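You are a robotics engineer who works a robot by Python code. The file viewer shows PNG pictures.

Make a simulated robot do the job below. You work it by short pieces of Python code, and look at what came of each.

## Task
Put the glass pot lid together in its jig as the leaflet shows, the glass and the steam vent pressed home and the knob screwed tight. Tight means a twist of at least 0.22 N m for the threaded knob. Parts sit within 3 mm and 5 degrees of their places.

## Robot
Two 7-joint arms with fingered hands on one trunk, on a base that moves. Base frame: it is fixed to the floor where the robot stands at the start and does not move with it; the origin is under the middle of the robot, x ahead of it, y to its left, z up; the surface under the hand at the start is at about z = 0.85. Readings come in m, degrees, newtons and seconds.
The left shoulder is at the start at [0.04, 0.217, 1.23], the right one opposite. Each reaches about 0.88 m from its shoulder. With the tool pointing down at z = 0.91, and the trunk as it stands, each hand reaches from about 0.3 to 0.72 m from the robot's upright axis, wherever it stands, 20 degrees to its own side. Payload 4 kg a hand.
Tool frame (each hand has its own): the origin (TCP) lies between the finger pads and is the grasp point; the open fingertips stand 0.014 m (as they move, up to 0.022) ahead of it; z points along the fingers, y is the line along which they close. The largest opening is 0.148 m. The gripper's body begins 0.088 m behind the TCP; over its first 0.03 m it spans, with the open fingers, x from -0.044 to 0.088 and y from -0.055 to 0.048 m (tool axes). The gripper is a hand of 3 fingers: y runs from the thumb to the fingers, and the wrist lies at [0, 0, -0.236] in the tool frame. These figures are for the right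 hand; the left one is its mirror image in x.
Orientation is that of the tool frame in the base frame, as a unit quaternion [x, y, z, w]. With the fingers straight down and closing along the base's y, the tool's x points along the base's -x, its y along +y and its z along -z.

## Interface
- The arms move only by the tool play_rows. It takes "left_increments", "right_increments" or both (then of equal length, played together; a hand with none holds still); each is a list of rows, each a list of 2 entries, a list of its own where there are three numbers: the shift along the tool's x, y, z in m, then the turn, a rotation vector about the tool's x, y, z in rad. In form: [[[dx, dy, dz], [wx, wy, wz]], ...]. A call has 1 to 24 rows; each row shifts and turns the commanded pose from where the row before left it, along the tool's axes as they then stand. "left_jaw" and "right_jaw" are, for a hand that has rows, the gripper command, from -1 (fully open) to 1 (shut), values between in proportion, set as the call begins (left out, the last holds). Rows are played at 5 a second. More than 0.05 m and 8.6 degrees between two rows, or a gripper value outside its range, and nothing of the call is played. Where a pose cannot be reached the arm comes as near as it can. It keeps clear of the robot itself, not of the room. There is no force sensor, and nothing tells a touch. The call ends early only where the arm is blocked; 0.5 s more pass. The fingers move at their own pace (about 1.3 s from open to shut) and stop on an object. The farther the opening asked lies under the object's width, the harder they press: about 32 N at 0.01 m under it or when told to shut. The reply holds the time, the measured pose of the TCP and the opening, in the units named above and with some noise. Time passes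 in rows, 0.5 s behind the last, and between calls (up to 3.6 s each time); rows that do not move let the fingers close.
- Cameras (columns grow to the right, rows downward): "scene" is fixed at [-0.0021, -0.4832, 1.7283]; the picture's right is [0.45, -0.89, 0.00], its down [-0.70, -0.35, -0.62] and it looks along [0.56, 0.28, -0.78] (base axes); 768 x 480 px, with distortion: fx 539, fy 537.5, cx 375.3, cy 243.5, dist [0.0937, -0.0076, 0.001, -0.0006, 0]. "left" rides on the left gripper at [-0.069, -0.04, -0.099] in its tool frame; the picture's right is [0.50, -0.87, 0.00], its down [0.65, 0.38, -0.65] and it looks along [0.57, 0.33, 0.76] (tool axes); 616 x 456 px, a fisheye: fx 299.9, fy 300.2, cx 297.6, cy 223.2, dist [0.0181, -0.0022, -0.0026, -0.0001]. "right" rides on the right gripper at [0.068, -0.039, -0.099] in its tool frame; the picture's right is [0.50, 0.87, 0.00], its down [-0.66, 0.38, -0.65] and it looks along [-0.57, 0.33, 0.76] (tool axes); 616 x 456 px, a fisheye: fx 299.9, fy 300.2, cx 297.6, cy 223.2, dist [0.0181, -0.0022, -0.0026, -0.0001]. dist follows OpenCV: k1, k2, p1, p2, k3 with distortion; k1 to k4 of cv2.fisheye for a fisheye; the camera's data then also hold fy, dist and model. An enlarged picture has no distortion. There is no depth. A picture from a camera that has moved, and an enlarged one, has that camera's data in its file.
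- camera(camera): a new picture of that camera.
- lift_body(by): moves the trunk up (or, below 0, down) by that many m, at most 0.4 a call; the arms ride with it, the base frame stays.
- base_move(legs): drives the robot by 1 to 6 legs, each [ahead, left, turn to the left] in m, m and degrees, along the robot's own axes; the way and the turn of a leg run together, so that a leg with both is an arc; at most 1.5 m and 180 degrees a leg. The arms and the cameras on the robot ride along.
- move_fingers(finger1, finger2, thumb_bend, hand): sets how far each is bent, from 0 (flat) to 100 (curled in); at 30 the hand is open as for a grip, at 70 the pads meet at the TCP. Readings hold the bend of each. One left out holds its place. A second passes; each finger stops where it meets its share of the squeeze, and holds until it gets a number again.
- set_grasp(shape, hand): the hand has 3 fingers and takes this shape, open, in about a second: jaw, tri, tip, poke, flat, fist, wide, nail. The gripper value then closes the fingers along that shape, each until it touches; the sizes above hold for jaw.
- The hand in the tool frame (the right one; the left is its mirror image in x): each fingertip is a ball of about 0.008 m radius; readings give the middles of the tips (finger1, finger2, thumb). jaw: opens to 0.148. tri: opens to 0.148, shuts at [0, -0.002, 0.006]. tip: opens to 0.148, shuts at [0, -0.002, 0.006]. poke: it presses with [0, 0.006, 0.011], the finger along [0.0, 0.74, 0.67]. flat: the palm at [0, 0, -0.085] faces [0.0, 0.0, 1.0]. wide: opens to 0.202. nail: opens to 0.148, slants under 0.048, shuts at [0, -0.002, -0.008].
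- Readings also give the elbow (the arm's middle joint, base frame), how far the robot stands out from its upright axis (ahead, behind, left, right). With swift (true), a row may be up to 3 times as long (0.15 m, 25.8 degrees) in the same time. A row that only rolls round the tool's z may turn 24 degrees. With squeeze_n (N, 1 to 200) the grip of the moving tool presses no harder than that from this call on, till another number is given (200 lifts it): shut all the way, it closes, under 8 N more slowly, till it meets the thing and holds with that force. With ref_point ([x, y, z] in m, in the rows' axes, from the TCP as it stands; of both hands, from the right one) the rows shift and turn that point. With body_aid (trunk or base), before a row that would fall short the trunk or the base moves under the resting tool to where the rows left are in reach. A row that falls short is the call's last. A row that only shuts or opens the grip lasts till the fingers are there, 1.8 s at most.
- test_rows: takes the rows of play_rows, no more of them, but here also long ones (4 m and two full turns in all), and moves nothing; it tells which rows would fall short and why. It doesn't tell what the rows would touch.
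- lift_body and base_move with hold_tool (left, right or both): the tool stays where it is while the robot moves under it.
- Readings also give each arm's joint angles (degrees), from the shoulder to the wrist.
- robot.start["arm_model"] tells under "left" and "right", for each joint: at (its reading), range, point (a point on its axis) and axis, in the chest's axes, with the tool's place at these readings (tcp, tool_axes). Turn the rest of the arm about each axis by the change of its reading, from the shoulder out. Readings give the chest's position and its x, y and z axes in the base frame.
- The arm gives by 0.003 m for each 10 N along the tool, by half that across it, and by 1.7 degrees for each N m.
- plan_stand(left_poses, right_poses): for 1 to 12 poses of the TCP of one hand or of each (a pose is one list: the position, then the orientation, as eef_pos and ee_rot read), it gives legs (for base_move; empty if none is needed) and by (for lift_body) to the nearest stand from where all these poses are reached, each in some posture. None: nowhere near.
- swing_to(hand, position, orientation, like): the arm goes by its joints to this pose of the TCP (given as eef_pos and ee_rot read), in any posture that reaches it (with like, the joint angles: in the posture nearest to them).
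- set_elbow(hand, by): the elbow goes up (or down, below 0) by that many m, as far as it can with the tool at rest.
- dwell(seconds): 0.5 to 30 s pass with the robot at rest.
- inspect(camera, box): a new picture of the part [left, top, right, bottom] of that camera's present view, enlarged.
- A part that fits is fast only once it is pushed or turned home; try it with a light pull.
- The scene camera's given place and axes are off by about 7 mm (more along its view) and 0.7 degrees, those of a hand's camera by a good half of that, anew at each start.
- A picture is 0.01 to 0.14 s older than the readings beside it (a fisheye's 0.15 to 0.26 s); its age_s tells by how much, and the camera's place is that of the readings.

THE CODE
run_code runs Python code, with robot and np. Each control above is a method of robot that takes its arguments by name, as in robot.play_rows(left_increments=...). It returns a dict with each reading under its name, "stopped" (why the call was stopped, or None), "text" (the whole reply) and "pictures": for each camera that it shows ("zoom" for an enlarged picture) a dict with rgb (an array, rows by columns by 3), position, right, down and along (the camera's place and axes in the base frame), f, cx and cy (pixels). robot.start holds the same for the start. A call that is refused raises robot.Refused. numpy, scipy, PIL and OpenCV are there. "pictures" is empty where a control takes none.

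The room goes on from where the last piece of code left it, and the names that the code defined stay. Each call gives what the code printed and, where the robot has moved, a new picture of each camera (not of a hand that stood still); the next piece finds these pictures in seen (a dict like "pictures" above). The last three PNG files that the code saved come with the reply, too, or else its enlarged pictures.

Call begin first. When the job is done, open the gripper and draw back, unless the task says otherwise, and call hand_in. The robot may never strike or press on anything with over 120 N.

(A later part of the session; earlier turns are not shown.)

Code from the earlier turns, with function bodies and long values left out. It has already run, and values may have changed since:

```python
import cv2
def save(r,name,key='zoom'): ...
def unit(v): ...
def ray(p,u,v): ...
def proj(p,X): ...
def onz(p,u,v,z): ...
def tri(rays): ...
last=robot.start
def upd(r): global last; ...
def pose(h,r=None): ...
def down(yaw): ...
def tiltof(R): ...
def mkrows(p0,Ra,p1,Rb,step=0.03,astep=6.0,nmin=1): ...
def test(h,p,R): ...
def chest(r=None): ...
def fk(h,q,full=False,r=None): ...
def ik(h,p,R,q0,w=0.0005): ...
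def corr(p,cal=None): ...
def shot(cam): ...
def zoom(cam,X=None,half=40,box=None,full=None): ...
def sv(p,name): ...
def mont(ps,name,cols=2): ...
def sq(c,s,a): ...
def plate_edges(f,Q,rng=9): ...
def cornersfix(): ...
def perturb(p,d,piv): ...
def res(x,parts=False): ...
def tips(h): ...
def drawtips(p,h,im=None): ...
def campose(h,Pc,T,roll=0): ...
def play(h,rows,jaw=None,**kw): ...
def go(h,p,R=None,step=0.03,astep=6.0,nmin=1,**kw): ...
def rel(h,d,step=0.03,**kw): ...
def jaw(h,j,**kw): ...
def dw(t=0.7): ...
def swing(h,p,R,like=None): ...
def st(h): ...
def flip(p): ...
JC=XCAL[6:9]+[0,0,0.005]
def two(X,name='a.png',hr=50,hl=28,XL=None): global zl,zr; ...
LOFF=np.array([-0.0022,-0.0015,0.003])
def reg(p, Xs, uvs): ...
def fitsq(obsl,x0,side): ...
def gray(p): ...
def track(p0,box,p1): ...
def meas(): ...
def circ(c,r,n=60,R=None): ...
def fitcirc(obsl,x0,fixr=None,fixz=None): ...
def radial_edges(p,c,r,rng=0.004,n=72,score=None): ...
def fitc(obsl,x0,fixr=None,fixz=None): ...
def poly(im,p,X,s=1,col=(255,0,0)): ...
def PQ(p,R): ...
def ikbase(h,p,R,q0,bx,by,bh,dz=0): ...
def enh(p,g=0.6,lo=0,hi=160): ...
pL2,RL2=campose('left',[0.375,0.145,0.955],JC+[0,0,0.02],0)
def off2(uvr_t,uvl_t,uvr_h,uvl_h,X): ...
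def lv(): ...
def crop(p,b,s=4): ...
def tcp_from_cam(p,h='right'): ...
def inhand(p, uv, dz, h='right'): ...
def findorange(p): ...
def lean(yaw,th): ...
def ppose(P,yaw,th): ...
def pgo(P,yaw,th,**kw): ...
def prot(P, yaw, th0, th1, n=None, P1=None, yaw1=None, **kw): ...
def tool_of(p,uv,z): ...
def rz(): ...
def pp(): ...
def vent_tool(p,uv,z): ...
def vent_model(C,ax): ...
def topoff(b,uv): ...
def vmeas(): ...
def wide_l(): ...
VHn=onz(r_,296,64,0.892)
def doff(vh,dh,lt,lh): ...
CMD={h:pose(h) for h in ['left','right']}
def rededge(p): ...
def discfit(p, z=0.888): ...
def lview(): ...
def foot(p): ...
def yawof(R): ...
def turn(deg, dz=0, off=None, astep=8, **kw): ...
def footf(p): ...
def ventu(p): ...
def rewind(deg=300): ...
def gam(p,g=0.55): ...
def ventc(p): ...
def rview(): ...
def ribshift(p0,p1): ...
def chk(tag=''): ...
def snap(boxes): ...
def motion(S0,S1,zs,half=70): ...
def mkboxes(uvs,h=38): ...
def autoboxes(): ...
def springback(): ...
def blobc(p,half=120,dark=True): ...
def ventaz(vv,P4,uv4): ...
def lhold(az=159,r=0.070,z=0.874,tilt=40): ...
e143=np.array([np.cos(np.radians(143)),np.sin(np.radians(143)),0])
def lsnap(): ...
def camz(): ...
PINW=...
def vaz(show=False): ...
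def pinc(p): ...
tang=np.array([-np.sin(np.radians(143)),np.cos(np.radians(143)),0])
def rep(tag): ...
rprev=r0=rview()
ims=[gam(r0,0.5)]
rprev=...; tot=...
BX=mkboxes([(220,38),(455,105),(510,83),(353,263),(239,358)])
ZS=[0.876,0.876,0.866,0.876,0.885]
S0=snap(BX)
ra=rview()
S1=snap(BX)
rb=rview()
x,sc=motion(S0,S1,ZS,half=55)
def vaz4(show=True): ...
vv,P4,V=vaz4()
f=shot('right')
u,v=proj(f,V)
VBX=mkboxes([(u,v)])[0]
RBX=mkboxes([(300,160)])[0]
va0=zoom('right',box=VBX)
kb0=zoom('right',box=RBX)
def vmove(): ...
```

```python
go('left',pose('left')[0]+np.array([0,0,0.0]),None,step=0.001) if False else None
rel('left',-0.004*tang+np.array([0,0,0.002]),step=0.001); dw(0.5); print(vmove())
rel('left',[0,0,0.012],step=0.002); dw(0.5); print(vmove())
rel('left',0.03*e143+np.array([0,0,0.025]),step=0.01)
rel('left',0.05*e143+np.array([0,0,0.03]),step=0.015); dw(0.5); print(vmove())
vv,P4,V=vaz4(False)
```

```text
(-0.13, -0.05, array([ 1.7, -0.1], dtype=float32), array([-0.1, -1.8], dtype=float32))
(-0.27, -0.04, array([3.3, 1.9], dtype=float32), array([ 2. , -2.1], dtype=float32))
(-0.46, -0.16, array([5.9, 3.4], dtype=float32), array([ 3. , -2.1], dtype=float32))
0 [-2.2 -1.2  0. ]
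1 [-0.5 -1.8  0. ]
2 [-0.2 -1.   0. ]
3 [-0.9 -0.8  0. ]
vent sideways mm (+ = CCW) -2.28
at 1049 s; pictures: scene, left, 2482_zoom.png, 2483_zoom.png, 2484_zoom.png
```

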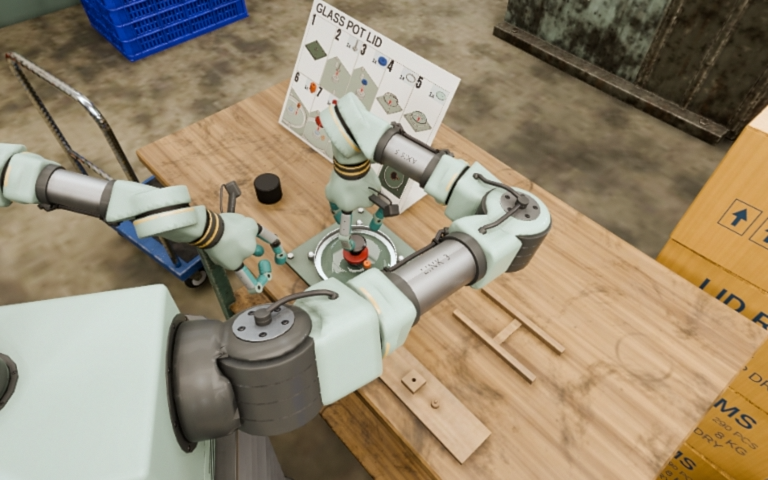

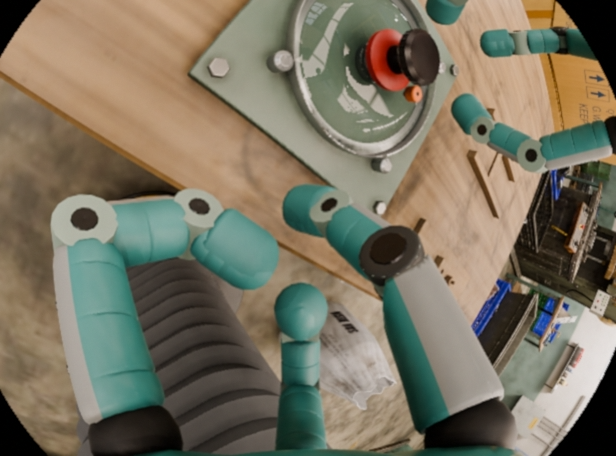

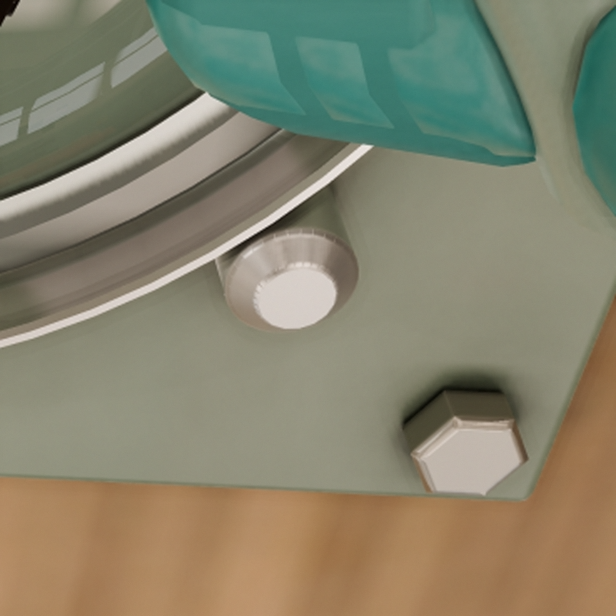

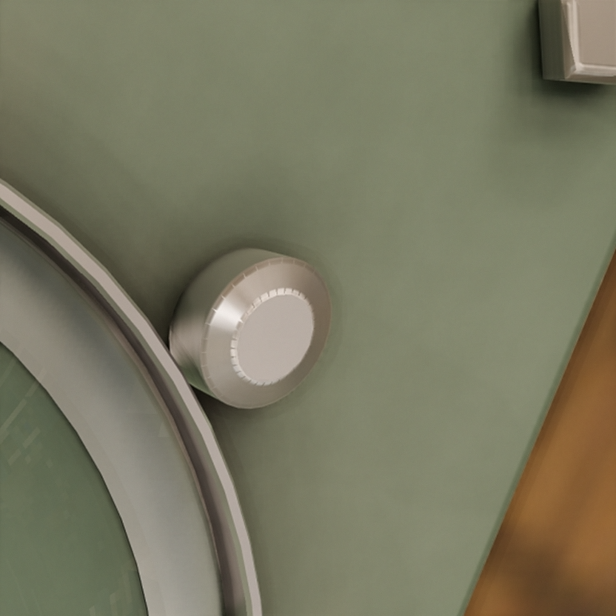

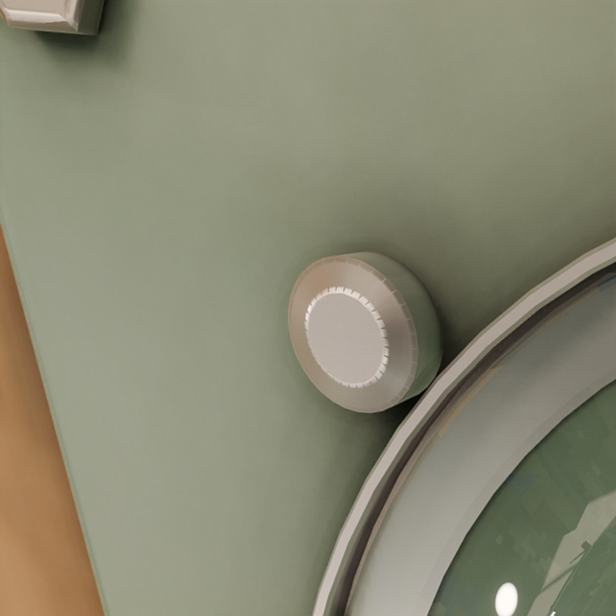

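```python
go('left',[0.4435,0.0354,0.965],RL2,step=0.015,astep=5)
upd(robot.set_grasp(shape='jaw',hand='left')); print(pL2)
go('left',[0.4435-0.008,0.0354+0.012,0.928],RL2,step=0.012); st('left')
go('right',[0.5585,-0.151,0.975],37.5)
upd(robot.set_grasp(shape='wide',hand='right'))
for j in [-1,-0.85,-0.7]:
    jaw('right',j,squeeze_n=8); t=np.array(last['right_fingertips']); print(j,last['right_opening'],np.linalg.norm(t[:,:2],axis=1).round(4),t[:,2].round(4))
jaw('right',-0.85)
sv(flip(zoom('left',JC+np.array([0,0,0.04])+LOFF,130)),'a.png')
```

```text
[0.4401 0.039  0.929 ]
left [0.4348 0.0497 0.9272] err mm [-0.7  2.3 -0.8] rot err [0.26 0.01 0.35] yaw 145.7 open 0.1481 bend [30.0, 30.0, 30.0] J [68.5, 17.0, -81.8, 95.0, -113.9, 66.3, 77.8]
-1 0.2013 [0.1087 0.1104 0.1097] [-0.0105 -0.0131 -0.0139]
-0.85 0.1866 [0.1021 0.1011 0.1019] [-0.0069 -0.007  -0.007 ]
-0.7 0.1716 [0.0935 0.0935 0.0932] [-0.0016 -0.0023 -0.0022]
at 1064 s; pictures: scene, right, left, a.png
```

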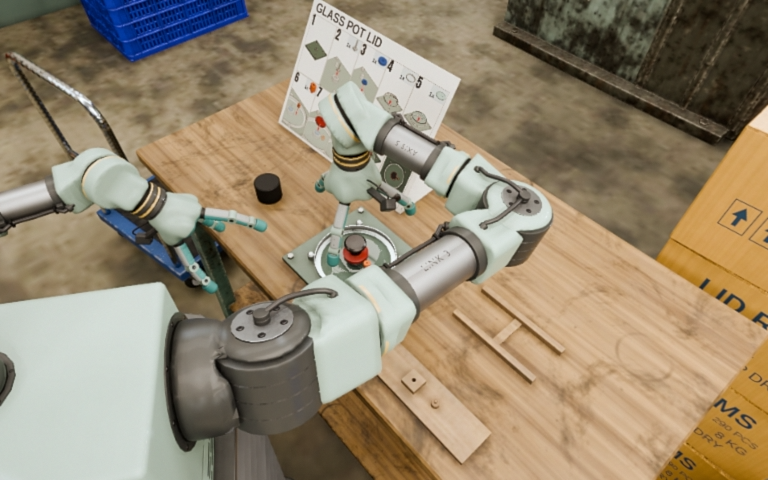

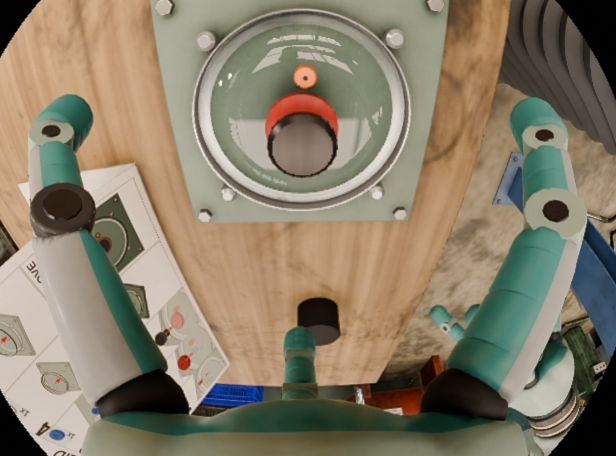

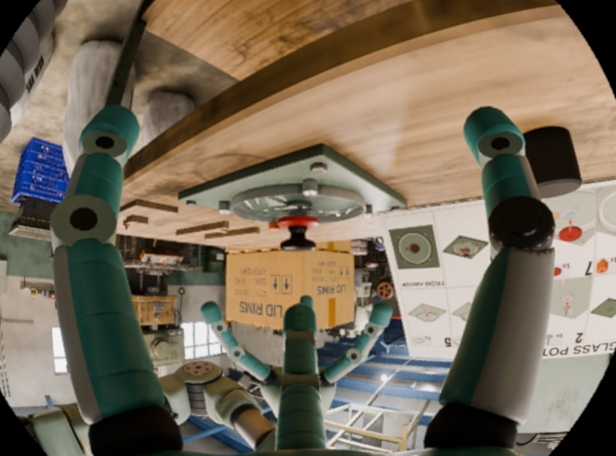

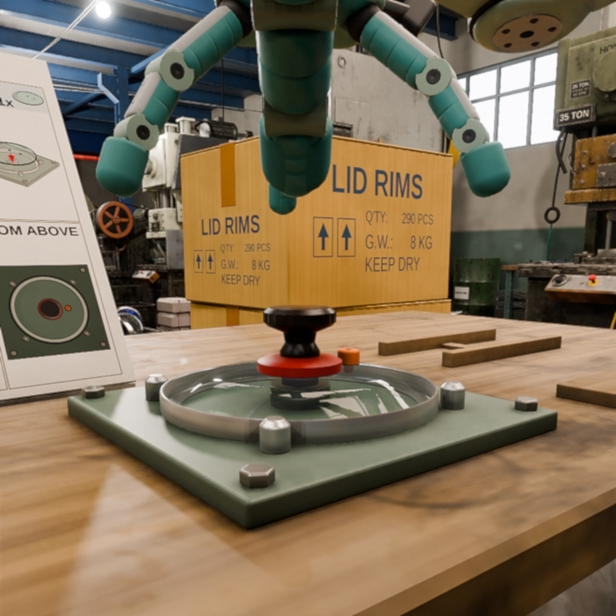

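```python
st('right'); CMD['right']=(pose('right')[0],CMD['right'][1])
go('right',[0.5587,-0.1510,0.90],None,step=0.012,jaw=-0.8); dw(0.5); st('right')
go('right',[0.5587,-0.1510,0.874],None,step=0.005); dw(0.5); st('right'); print(tips('right'))
T=tips('right')
a=flip(zoom('left',T[0]+LOFF,38)); b=flip(zoom('left',T[1]+LOFF,38)); mont([a,b],'a.png')
```

```text
right [ 0.5584 -0.1519  0.9777] err mm [-0.1 -0.9  2.7] rot err [-0.29  0.14  0.67] yaw 38.2 open 0.1866 bend [13.0, 13.0, 9.0] J [68.3, 62.8, -64.4, 112.4, -139.9, 123.5, 93.2]
right [ 0.5587 -0.1516  0.901 ] err mm [ 0.  -0.6  1. ] rot err [-0.29  0.14  0.67] yaw 38.2 open 0.1797 bend [16.0, 16.0, 11.0] J [57.2, 61.4, -64.1, 109.9, -142.2, 112.4, 97.4]
right [ 0.5593 -0.1507  0.8745] err mm [0.6 0.3 0.5] rot err [-0.29  0.14  0.67] yaw 38.2 open 0.1797 bend [16.0, 16.0, 11.0] J [54.0, 60.3, -64.2, 108.1, -143.2, 108.8, 98.3]
[[ 0.4617 -0.1646  0.8799]
 [ 0.596  -0.0592  0.8795]
 [ 0.6204 -0.2279  0.88  ]]
at 1069 s; pictures: scene, right, a.png
```

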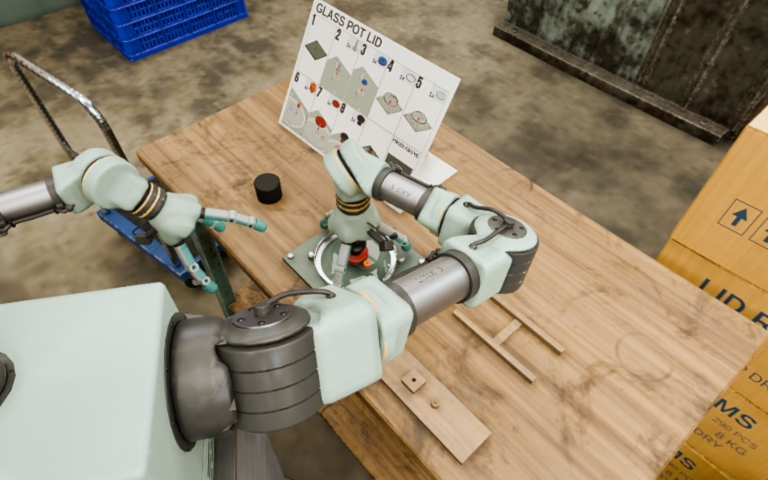

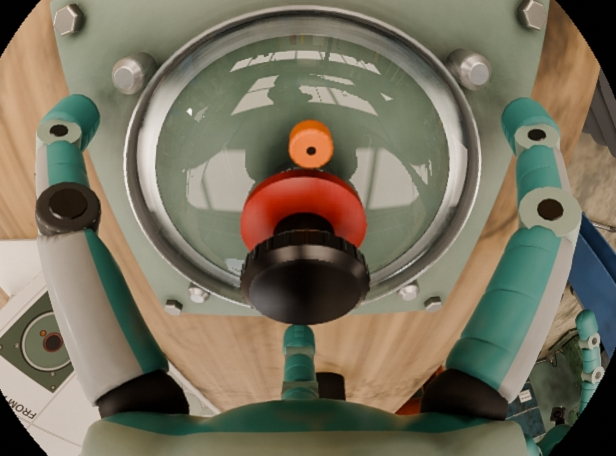

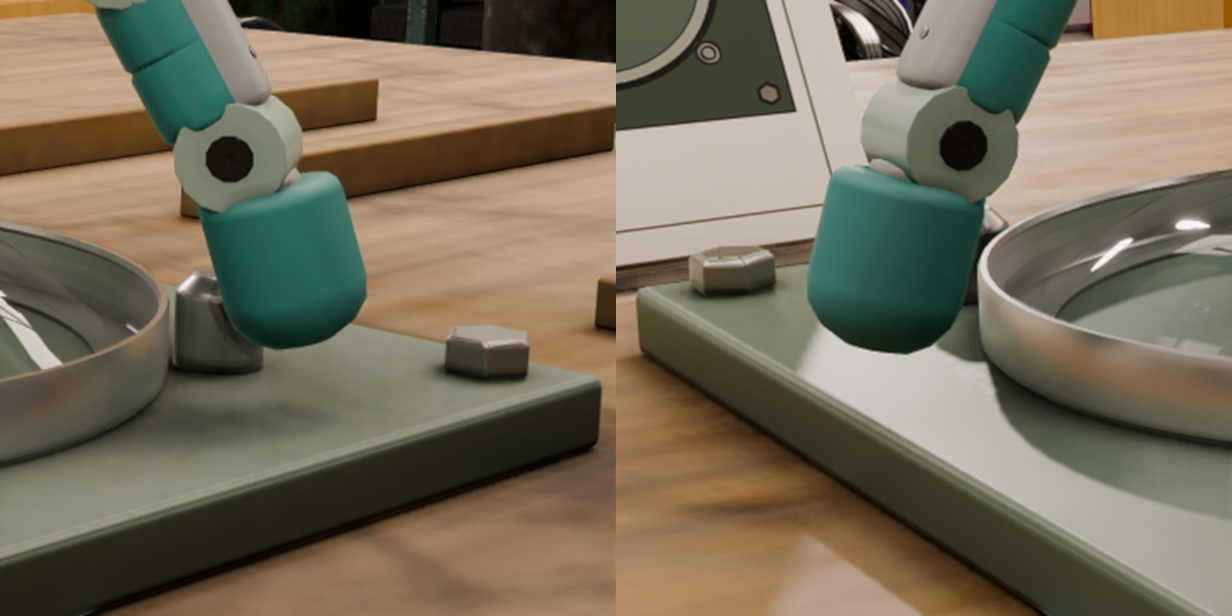

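```python
def vside():
    f=shot('right'); vv=zoom('right',VHn,38,full=f); P=[]
    for k in (2,3):
        p=zoom('right',PINW[k],38,full=f); P.append(onz(p,*pinc(p),0.876))
    V=onz(vv,*blobc(vv),0.892); C=(P[0]+P[1])/2; ax=(P[1]-P[0])[:2]; L=np.linalg.norm(ax); ax/=L
    return round(float((V-C)[:2]@ax*1000),2),round(float(L),4)
rel('right',[0,0,-0.0045],step=0.002); dw(0.5); print(vside())
jaw('right',1,squeeze_n=8); dw(0.7); st('right'); print(tips('right'),vside())
T=tips('right')
a=flip(zoom('left',T[0]+LOFF,38)); b=flip(zoom('left',T[1]+LOFF,38)); mont([a,b],'a.png')
```

```text
(-2.01, 0.1303)
right [ 0.5571 -0.1505  0.871 ] err mm [-1.6  0.5  1.5] rot err [0.18 0.18 0.78] yaw 38.3 open 0.1574 bend [25.0, 26.0, 23.0] J [53.5, 60.3, -63.9, 108.0, -143.0, 108.1, 98.4]
[[ 0.4698 -0.1631  0.8689]
 [ 0.5896 -0.0707  0.8677]
 [ 0.6109 -0.2198  0.8677]] (-2.2, 0.1305)
at 1073 s; pictures: scene, right, a.png
```

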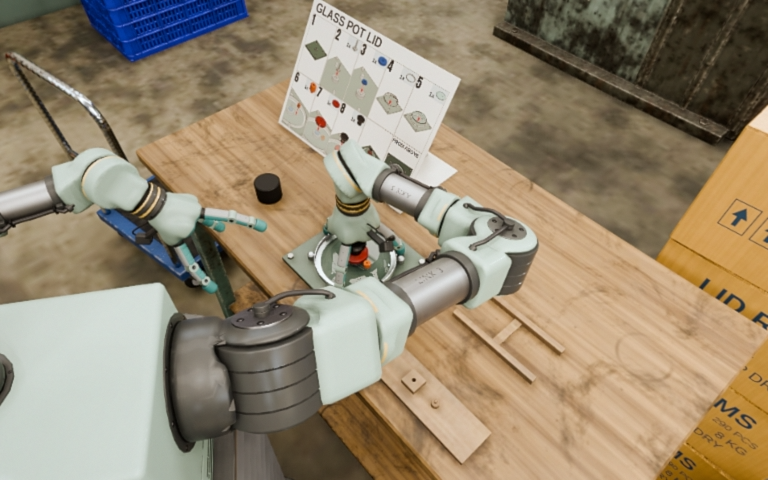

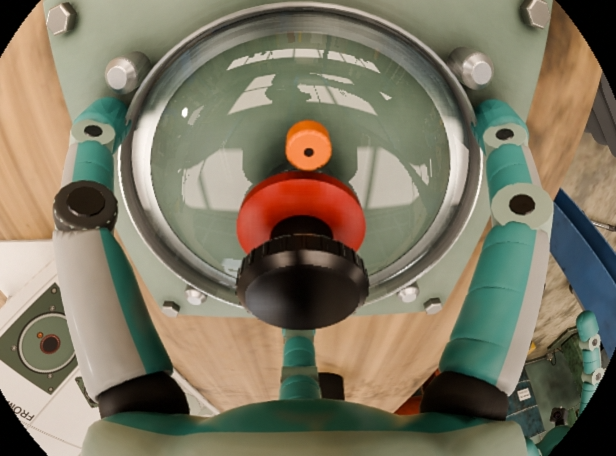

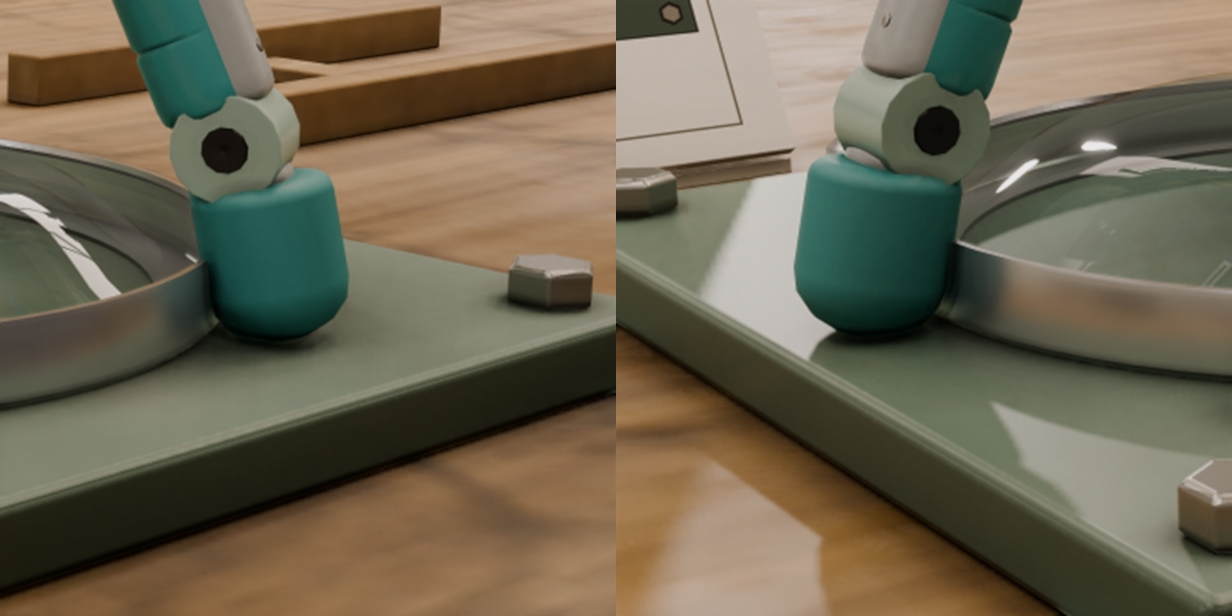

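```python
rel('right',[0,0,0.001],step=0.001); dw(0.5); print(vside())
KBX=[262,205,342,285]; k0=zoom('right',box=KBX); VB2=mkboxes([(308,150)])[0]; w0=zoom('right',box=VB2)
for i in range(5):
    turn(1.0,astep=0.5); dw(0.5); s=vside(); k1_=zoom('right',box=KBX); w1=zoom('right',box=VB2)
    P,R=pose('right'); e=np.degrees((R*CMD['right'][1].inv()).as_rotvec())
    print(i,s,'rz',e[2].round(2),'ribs',track(k0,(200,215,420,300),k1_),'vent in hand',(blobc(w1)-blobc(w0)).round(1))
    if s[0]>-0.55: break
mont([gam(k0,0.5),gam(k1_,0.5)],'a.png')
```

```text
(-2.26, 0.1305)
0 (-1.63, 0.1326) rz 0.4 ribs (array([7.0135, 3.7493], dtype=float32), 0.98) vent in hand [6.8 4.3]
1 (-0.36, 0.1316) rz 0.49 ribs (array([8.9683, 3.2342], dtype=float32), 0.98) vent in hand [8.4 4.2]
at 1076 s; pictures: scene, a.png
```

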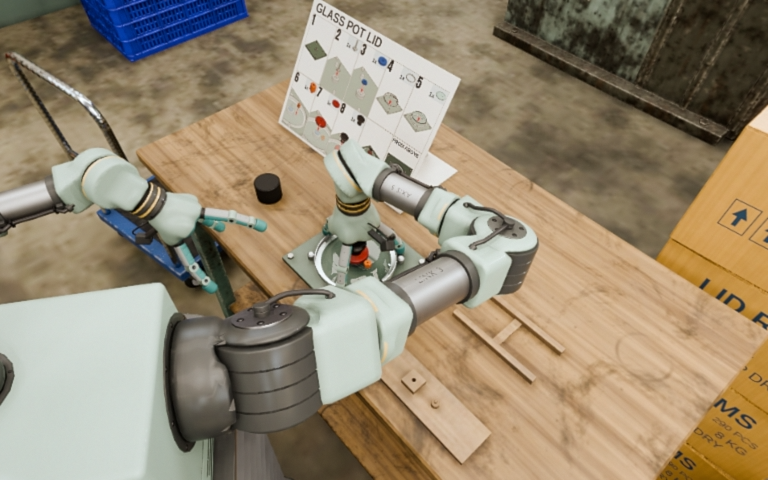

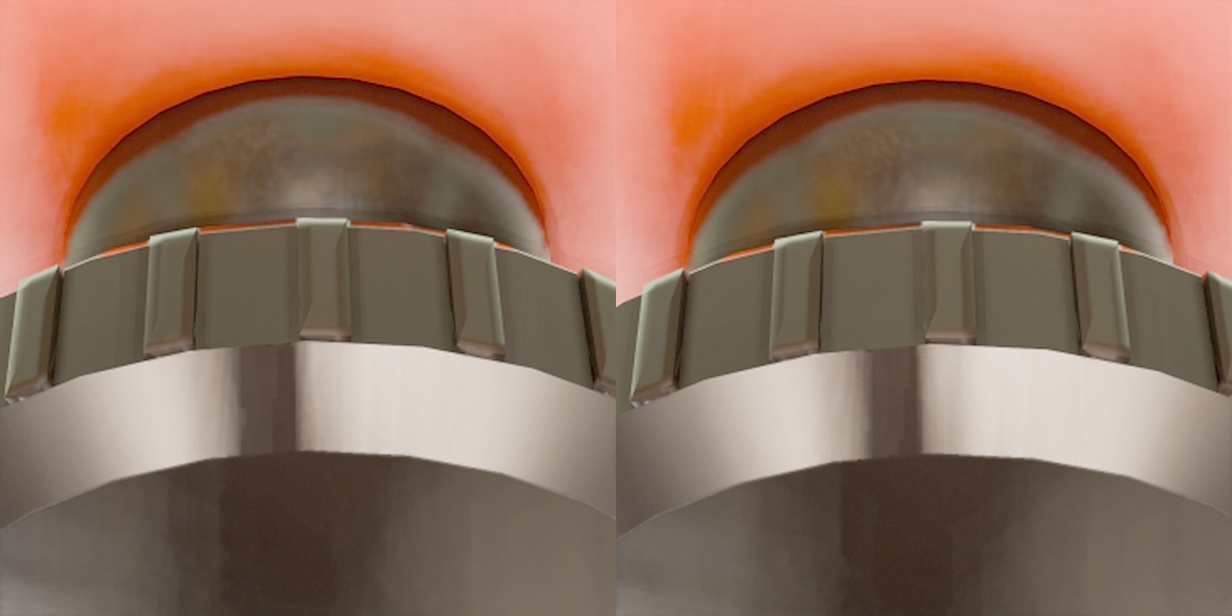

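```python
f=shot('right'); ims=[]
vv=zoom('right',VHn,38,full=f); PP=[]
for k in (2,3):
    p=zoom('right',PINW[k],38,full=f); c=pinc(p); im=p['rgb'].copy(); cv2.circle(im,tuple(int(x) for x in c),3,(255,0,0),-1); ims.append(im); PP.append(p); print(c)
mont(ims,'a.png'); print(blobc(vv))
```

```text
[288.3383 334.6823]
[346.0051 350.0979]
[352.738  318.2911]
at 1076 s; pictures: a.png
```

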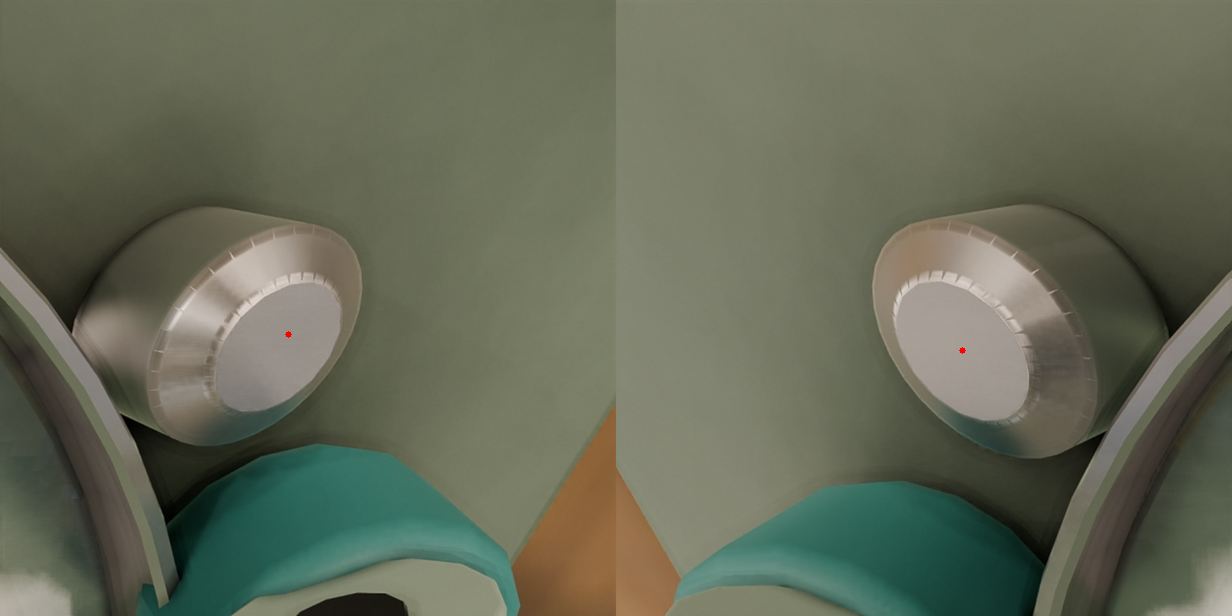

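```python
P=[onz(PP[0],278,346,0.876),onz(PP[1],346,350,0.876)]; V=onz(vv,*blobc(vv),0.892); C=(P[0]+P[1])/2; ax=(P[1]-P[0])[:2]; L=np.linalg.norm(ax); ax/=L
s=float((V-C)[:2]@ax*1000); print(s,L)
if s<-0.8:
    turn(1.0,astep=0.5); dw(0.5); k1_=zoom('right',box=KBX); w1=zoom('right',box=VB2); print('ribs',track(k0,(200,215,420,300),k1_),'vent in hand',(blobc(w1)-blobc(w0)).round(1))
jaw('right',-0.8); dw(0.5)
rel('right',[0,0,0.02],step=0.005); rel('right',[0,0,0.065],step=0.015); dw(0.5); st('right')
vv,P4,V=vaz4(False)
a=flip(zoom('left',JC+np.array([0,0,0.015])+LOFF,38)); b=flip(zoom('left',JC+LOFF,80)); mont([gam(a,0.7),b],'a.png')
```

```text
-0.734204790154466 0.1312217963535952
right [ 0.5574 -0.1513  0.9554] err mm [-1.3 -0.3 -0.1] rot err [-0.29  0.14  0.74] yaw 40.2 open 0.1826 bend [16.0, 16.0, 10.0] J [65.2, 62.5, -64.5, 112.0, -140.4, 120.2, 92.7]
0 [-1.9 -0.   0. ]
1 [-1.2  0.4  0. ]
2 [-1.1  0.7  0. ]
3 [-1.8  0.8  0. ]
vent sideways mm (+ = CCW) -0.77
at 1082 s; pictures: scene, right, a.png
```

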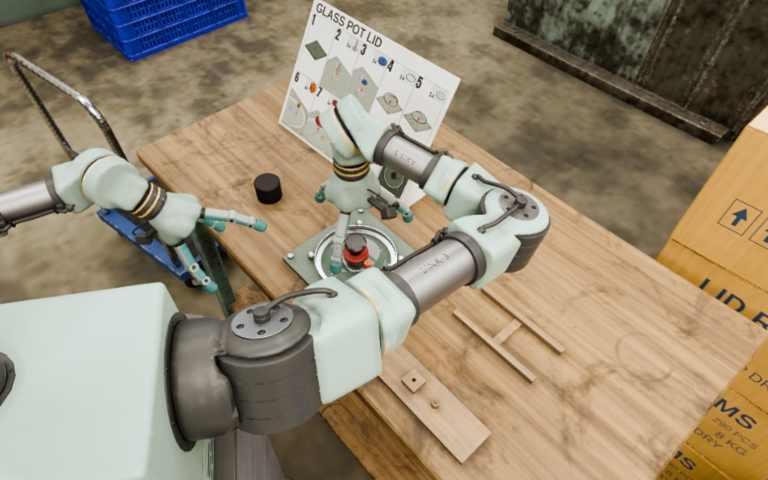

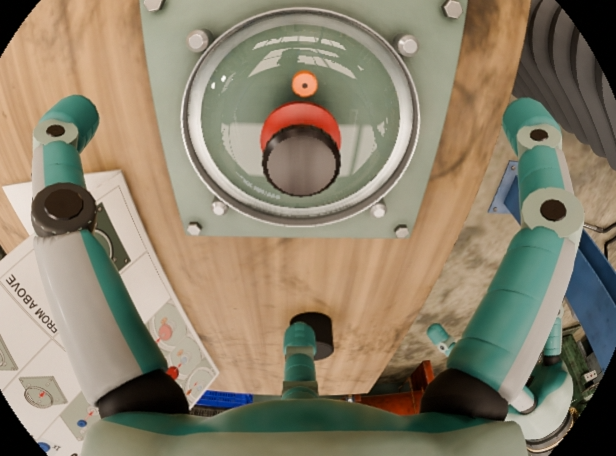

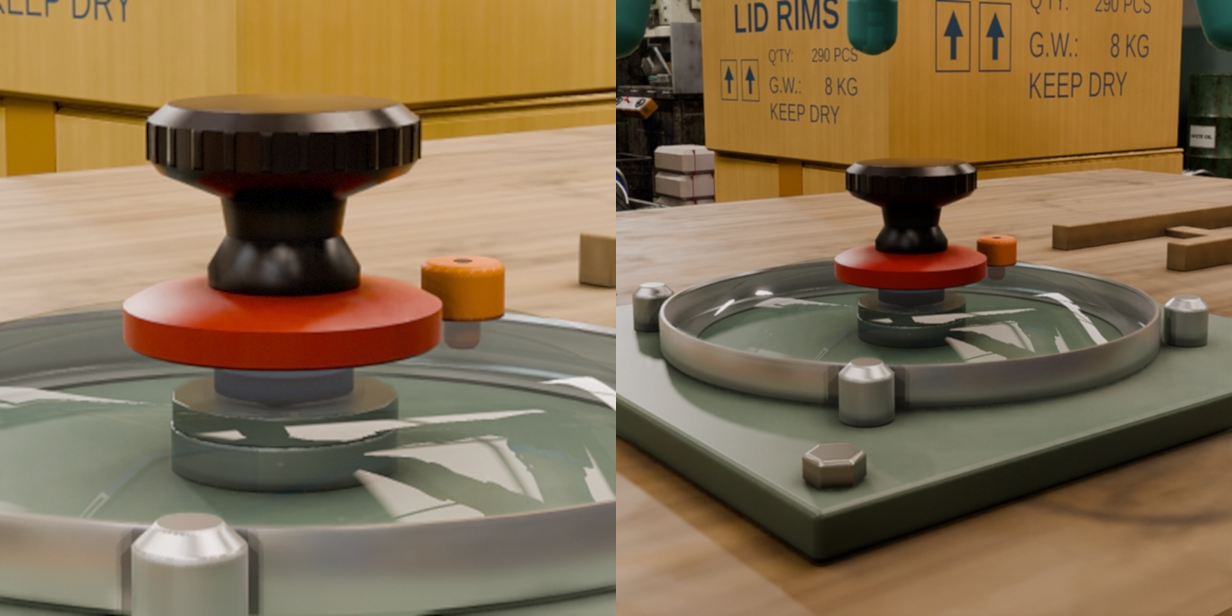

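```python
go('right',[0.53,-0.21,1.03],None,step=0.02)
upd(robot.set_grasp(shape='jaw',hand='right'))
go('right',[0.45,-0.46,1.06],None,step=0.025)
rel('left',[-0.04,0.06,0.06],step=0.02); dw(1.0); st('right'); st('left')
sv(zoom('scene',box=[270,0,470,215]),'a.png'); sv(zoom('scene',JC+np.array([0,0,0.01]),55),'b.png')
```

```text
right [ 0.4558 -0.4607  1.0621] err mm [ 5.8 -0.7  2.1] rot err [-0.15  0.07  0.74] yaw 40.2 open 0.148 bend [30.0, 30.0, 30.0] J [70.0, 122.0, -66.4, 128.0, -112.4, 107.5, 61.1]
left [0.3954 0.1076 0.9879] err mm [-0.1  0.2 -0.1] rot err [0.26 0.01 0.35] yaw 145.7 open 0.1481 bend [30.0, 30.0, 30.0] J [74.1, 27.5, -77.8, 102.7, -107.0, 72.2, 73.8]
at 1090 s; pictures: scene, right, left, a.png, b.png
```

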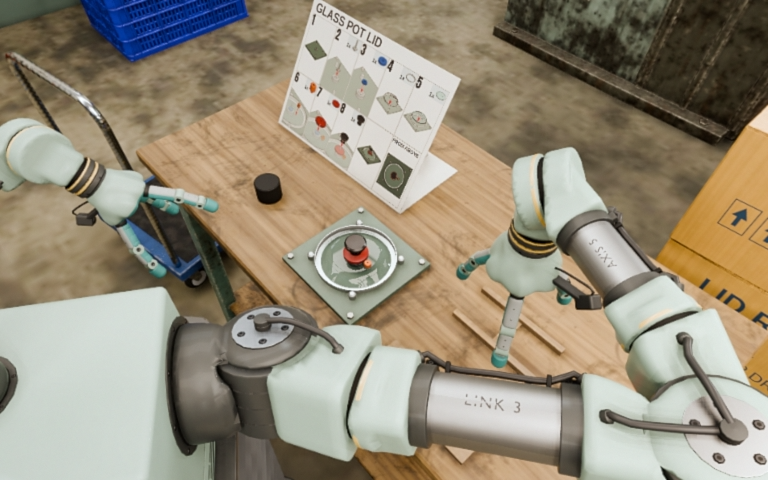

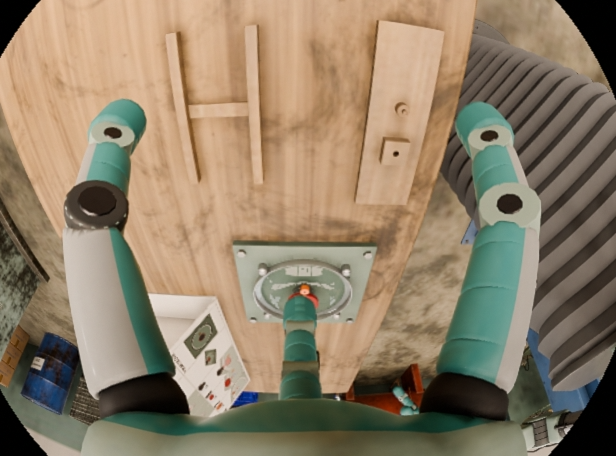

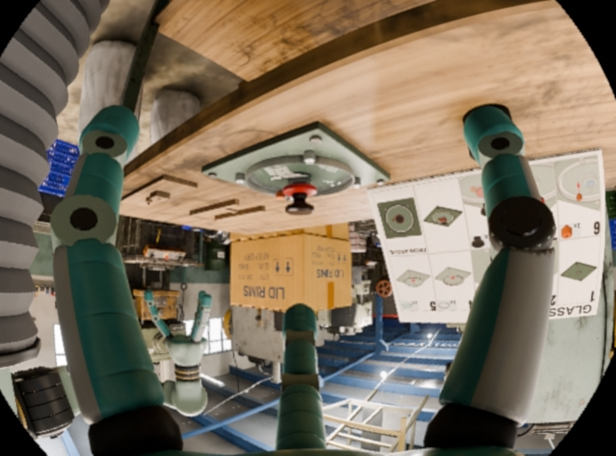

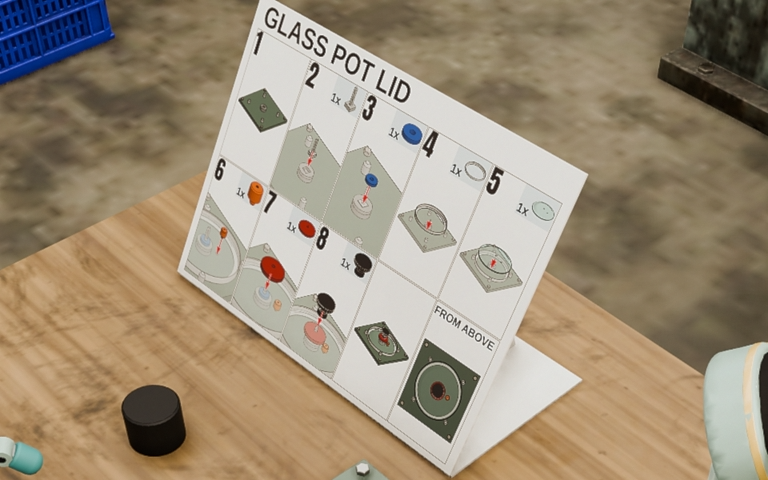

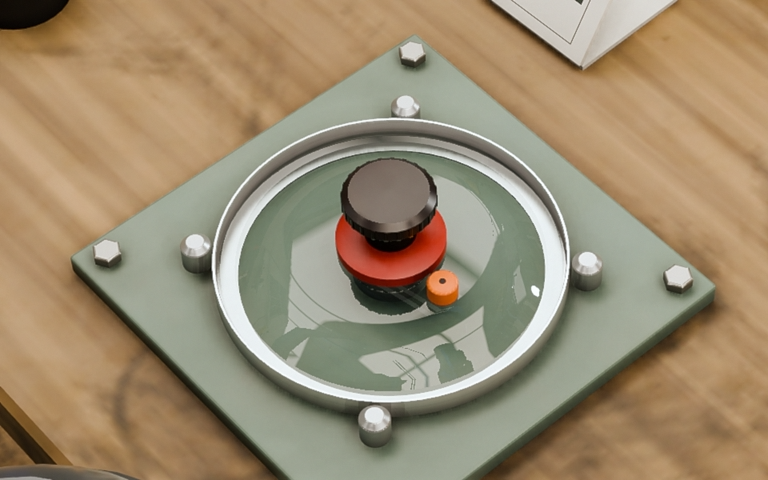

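Request:
hand_in()

```text
Handed in.
```

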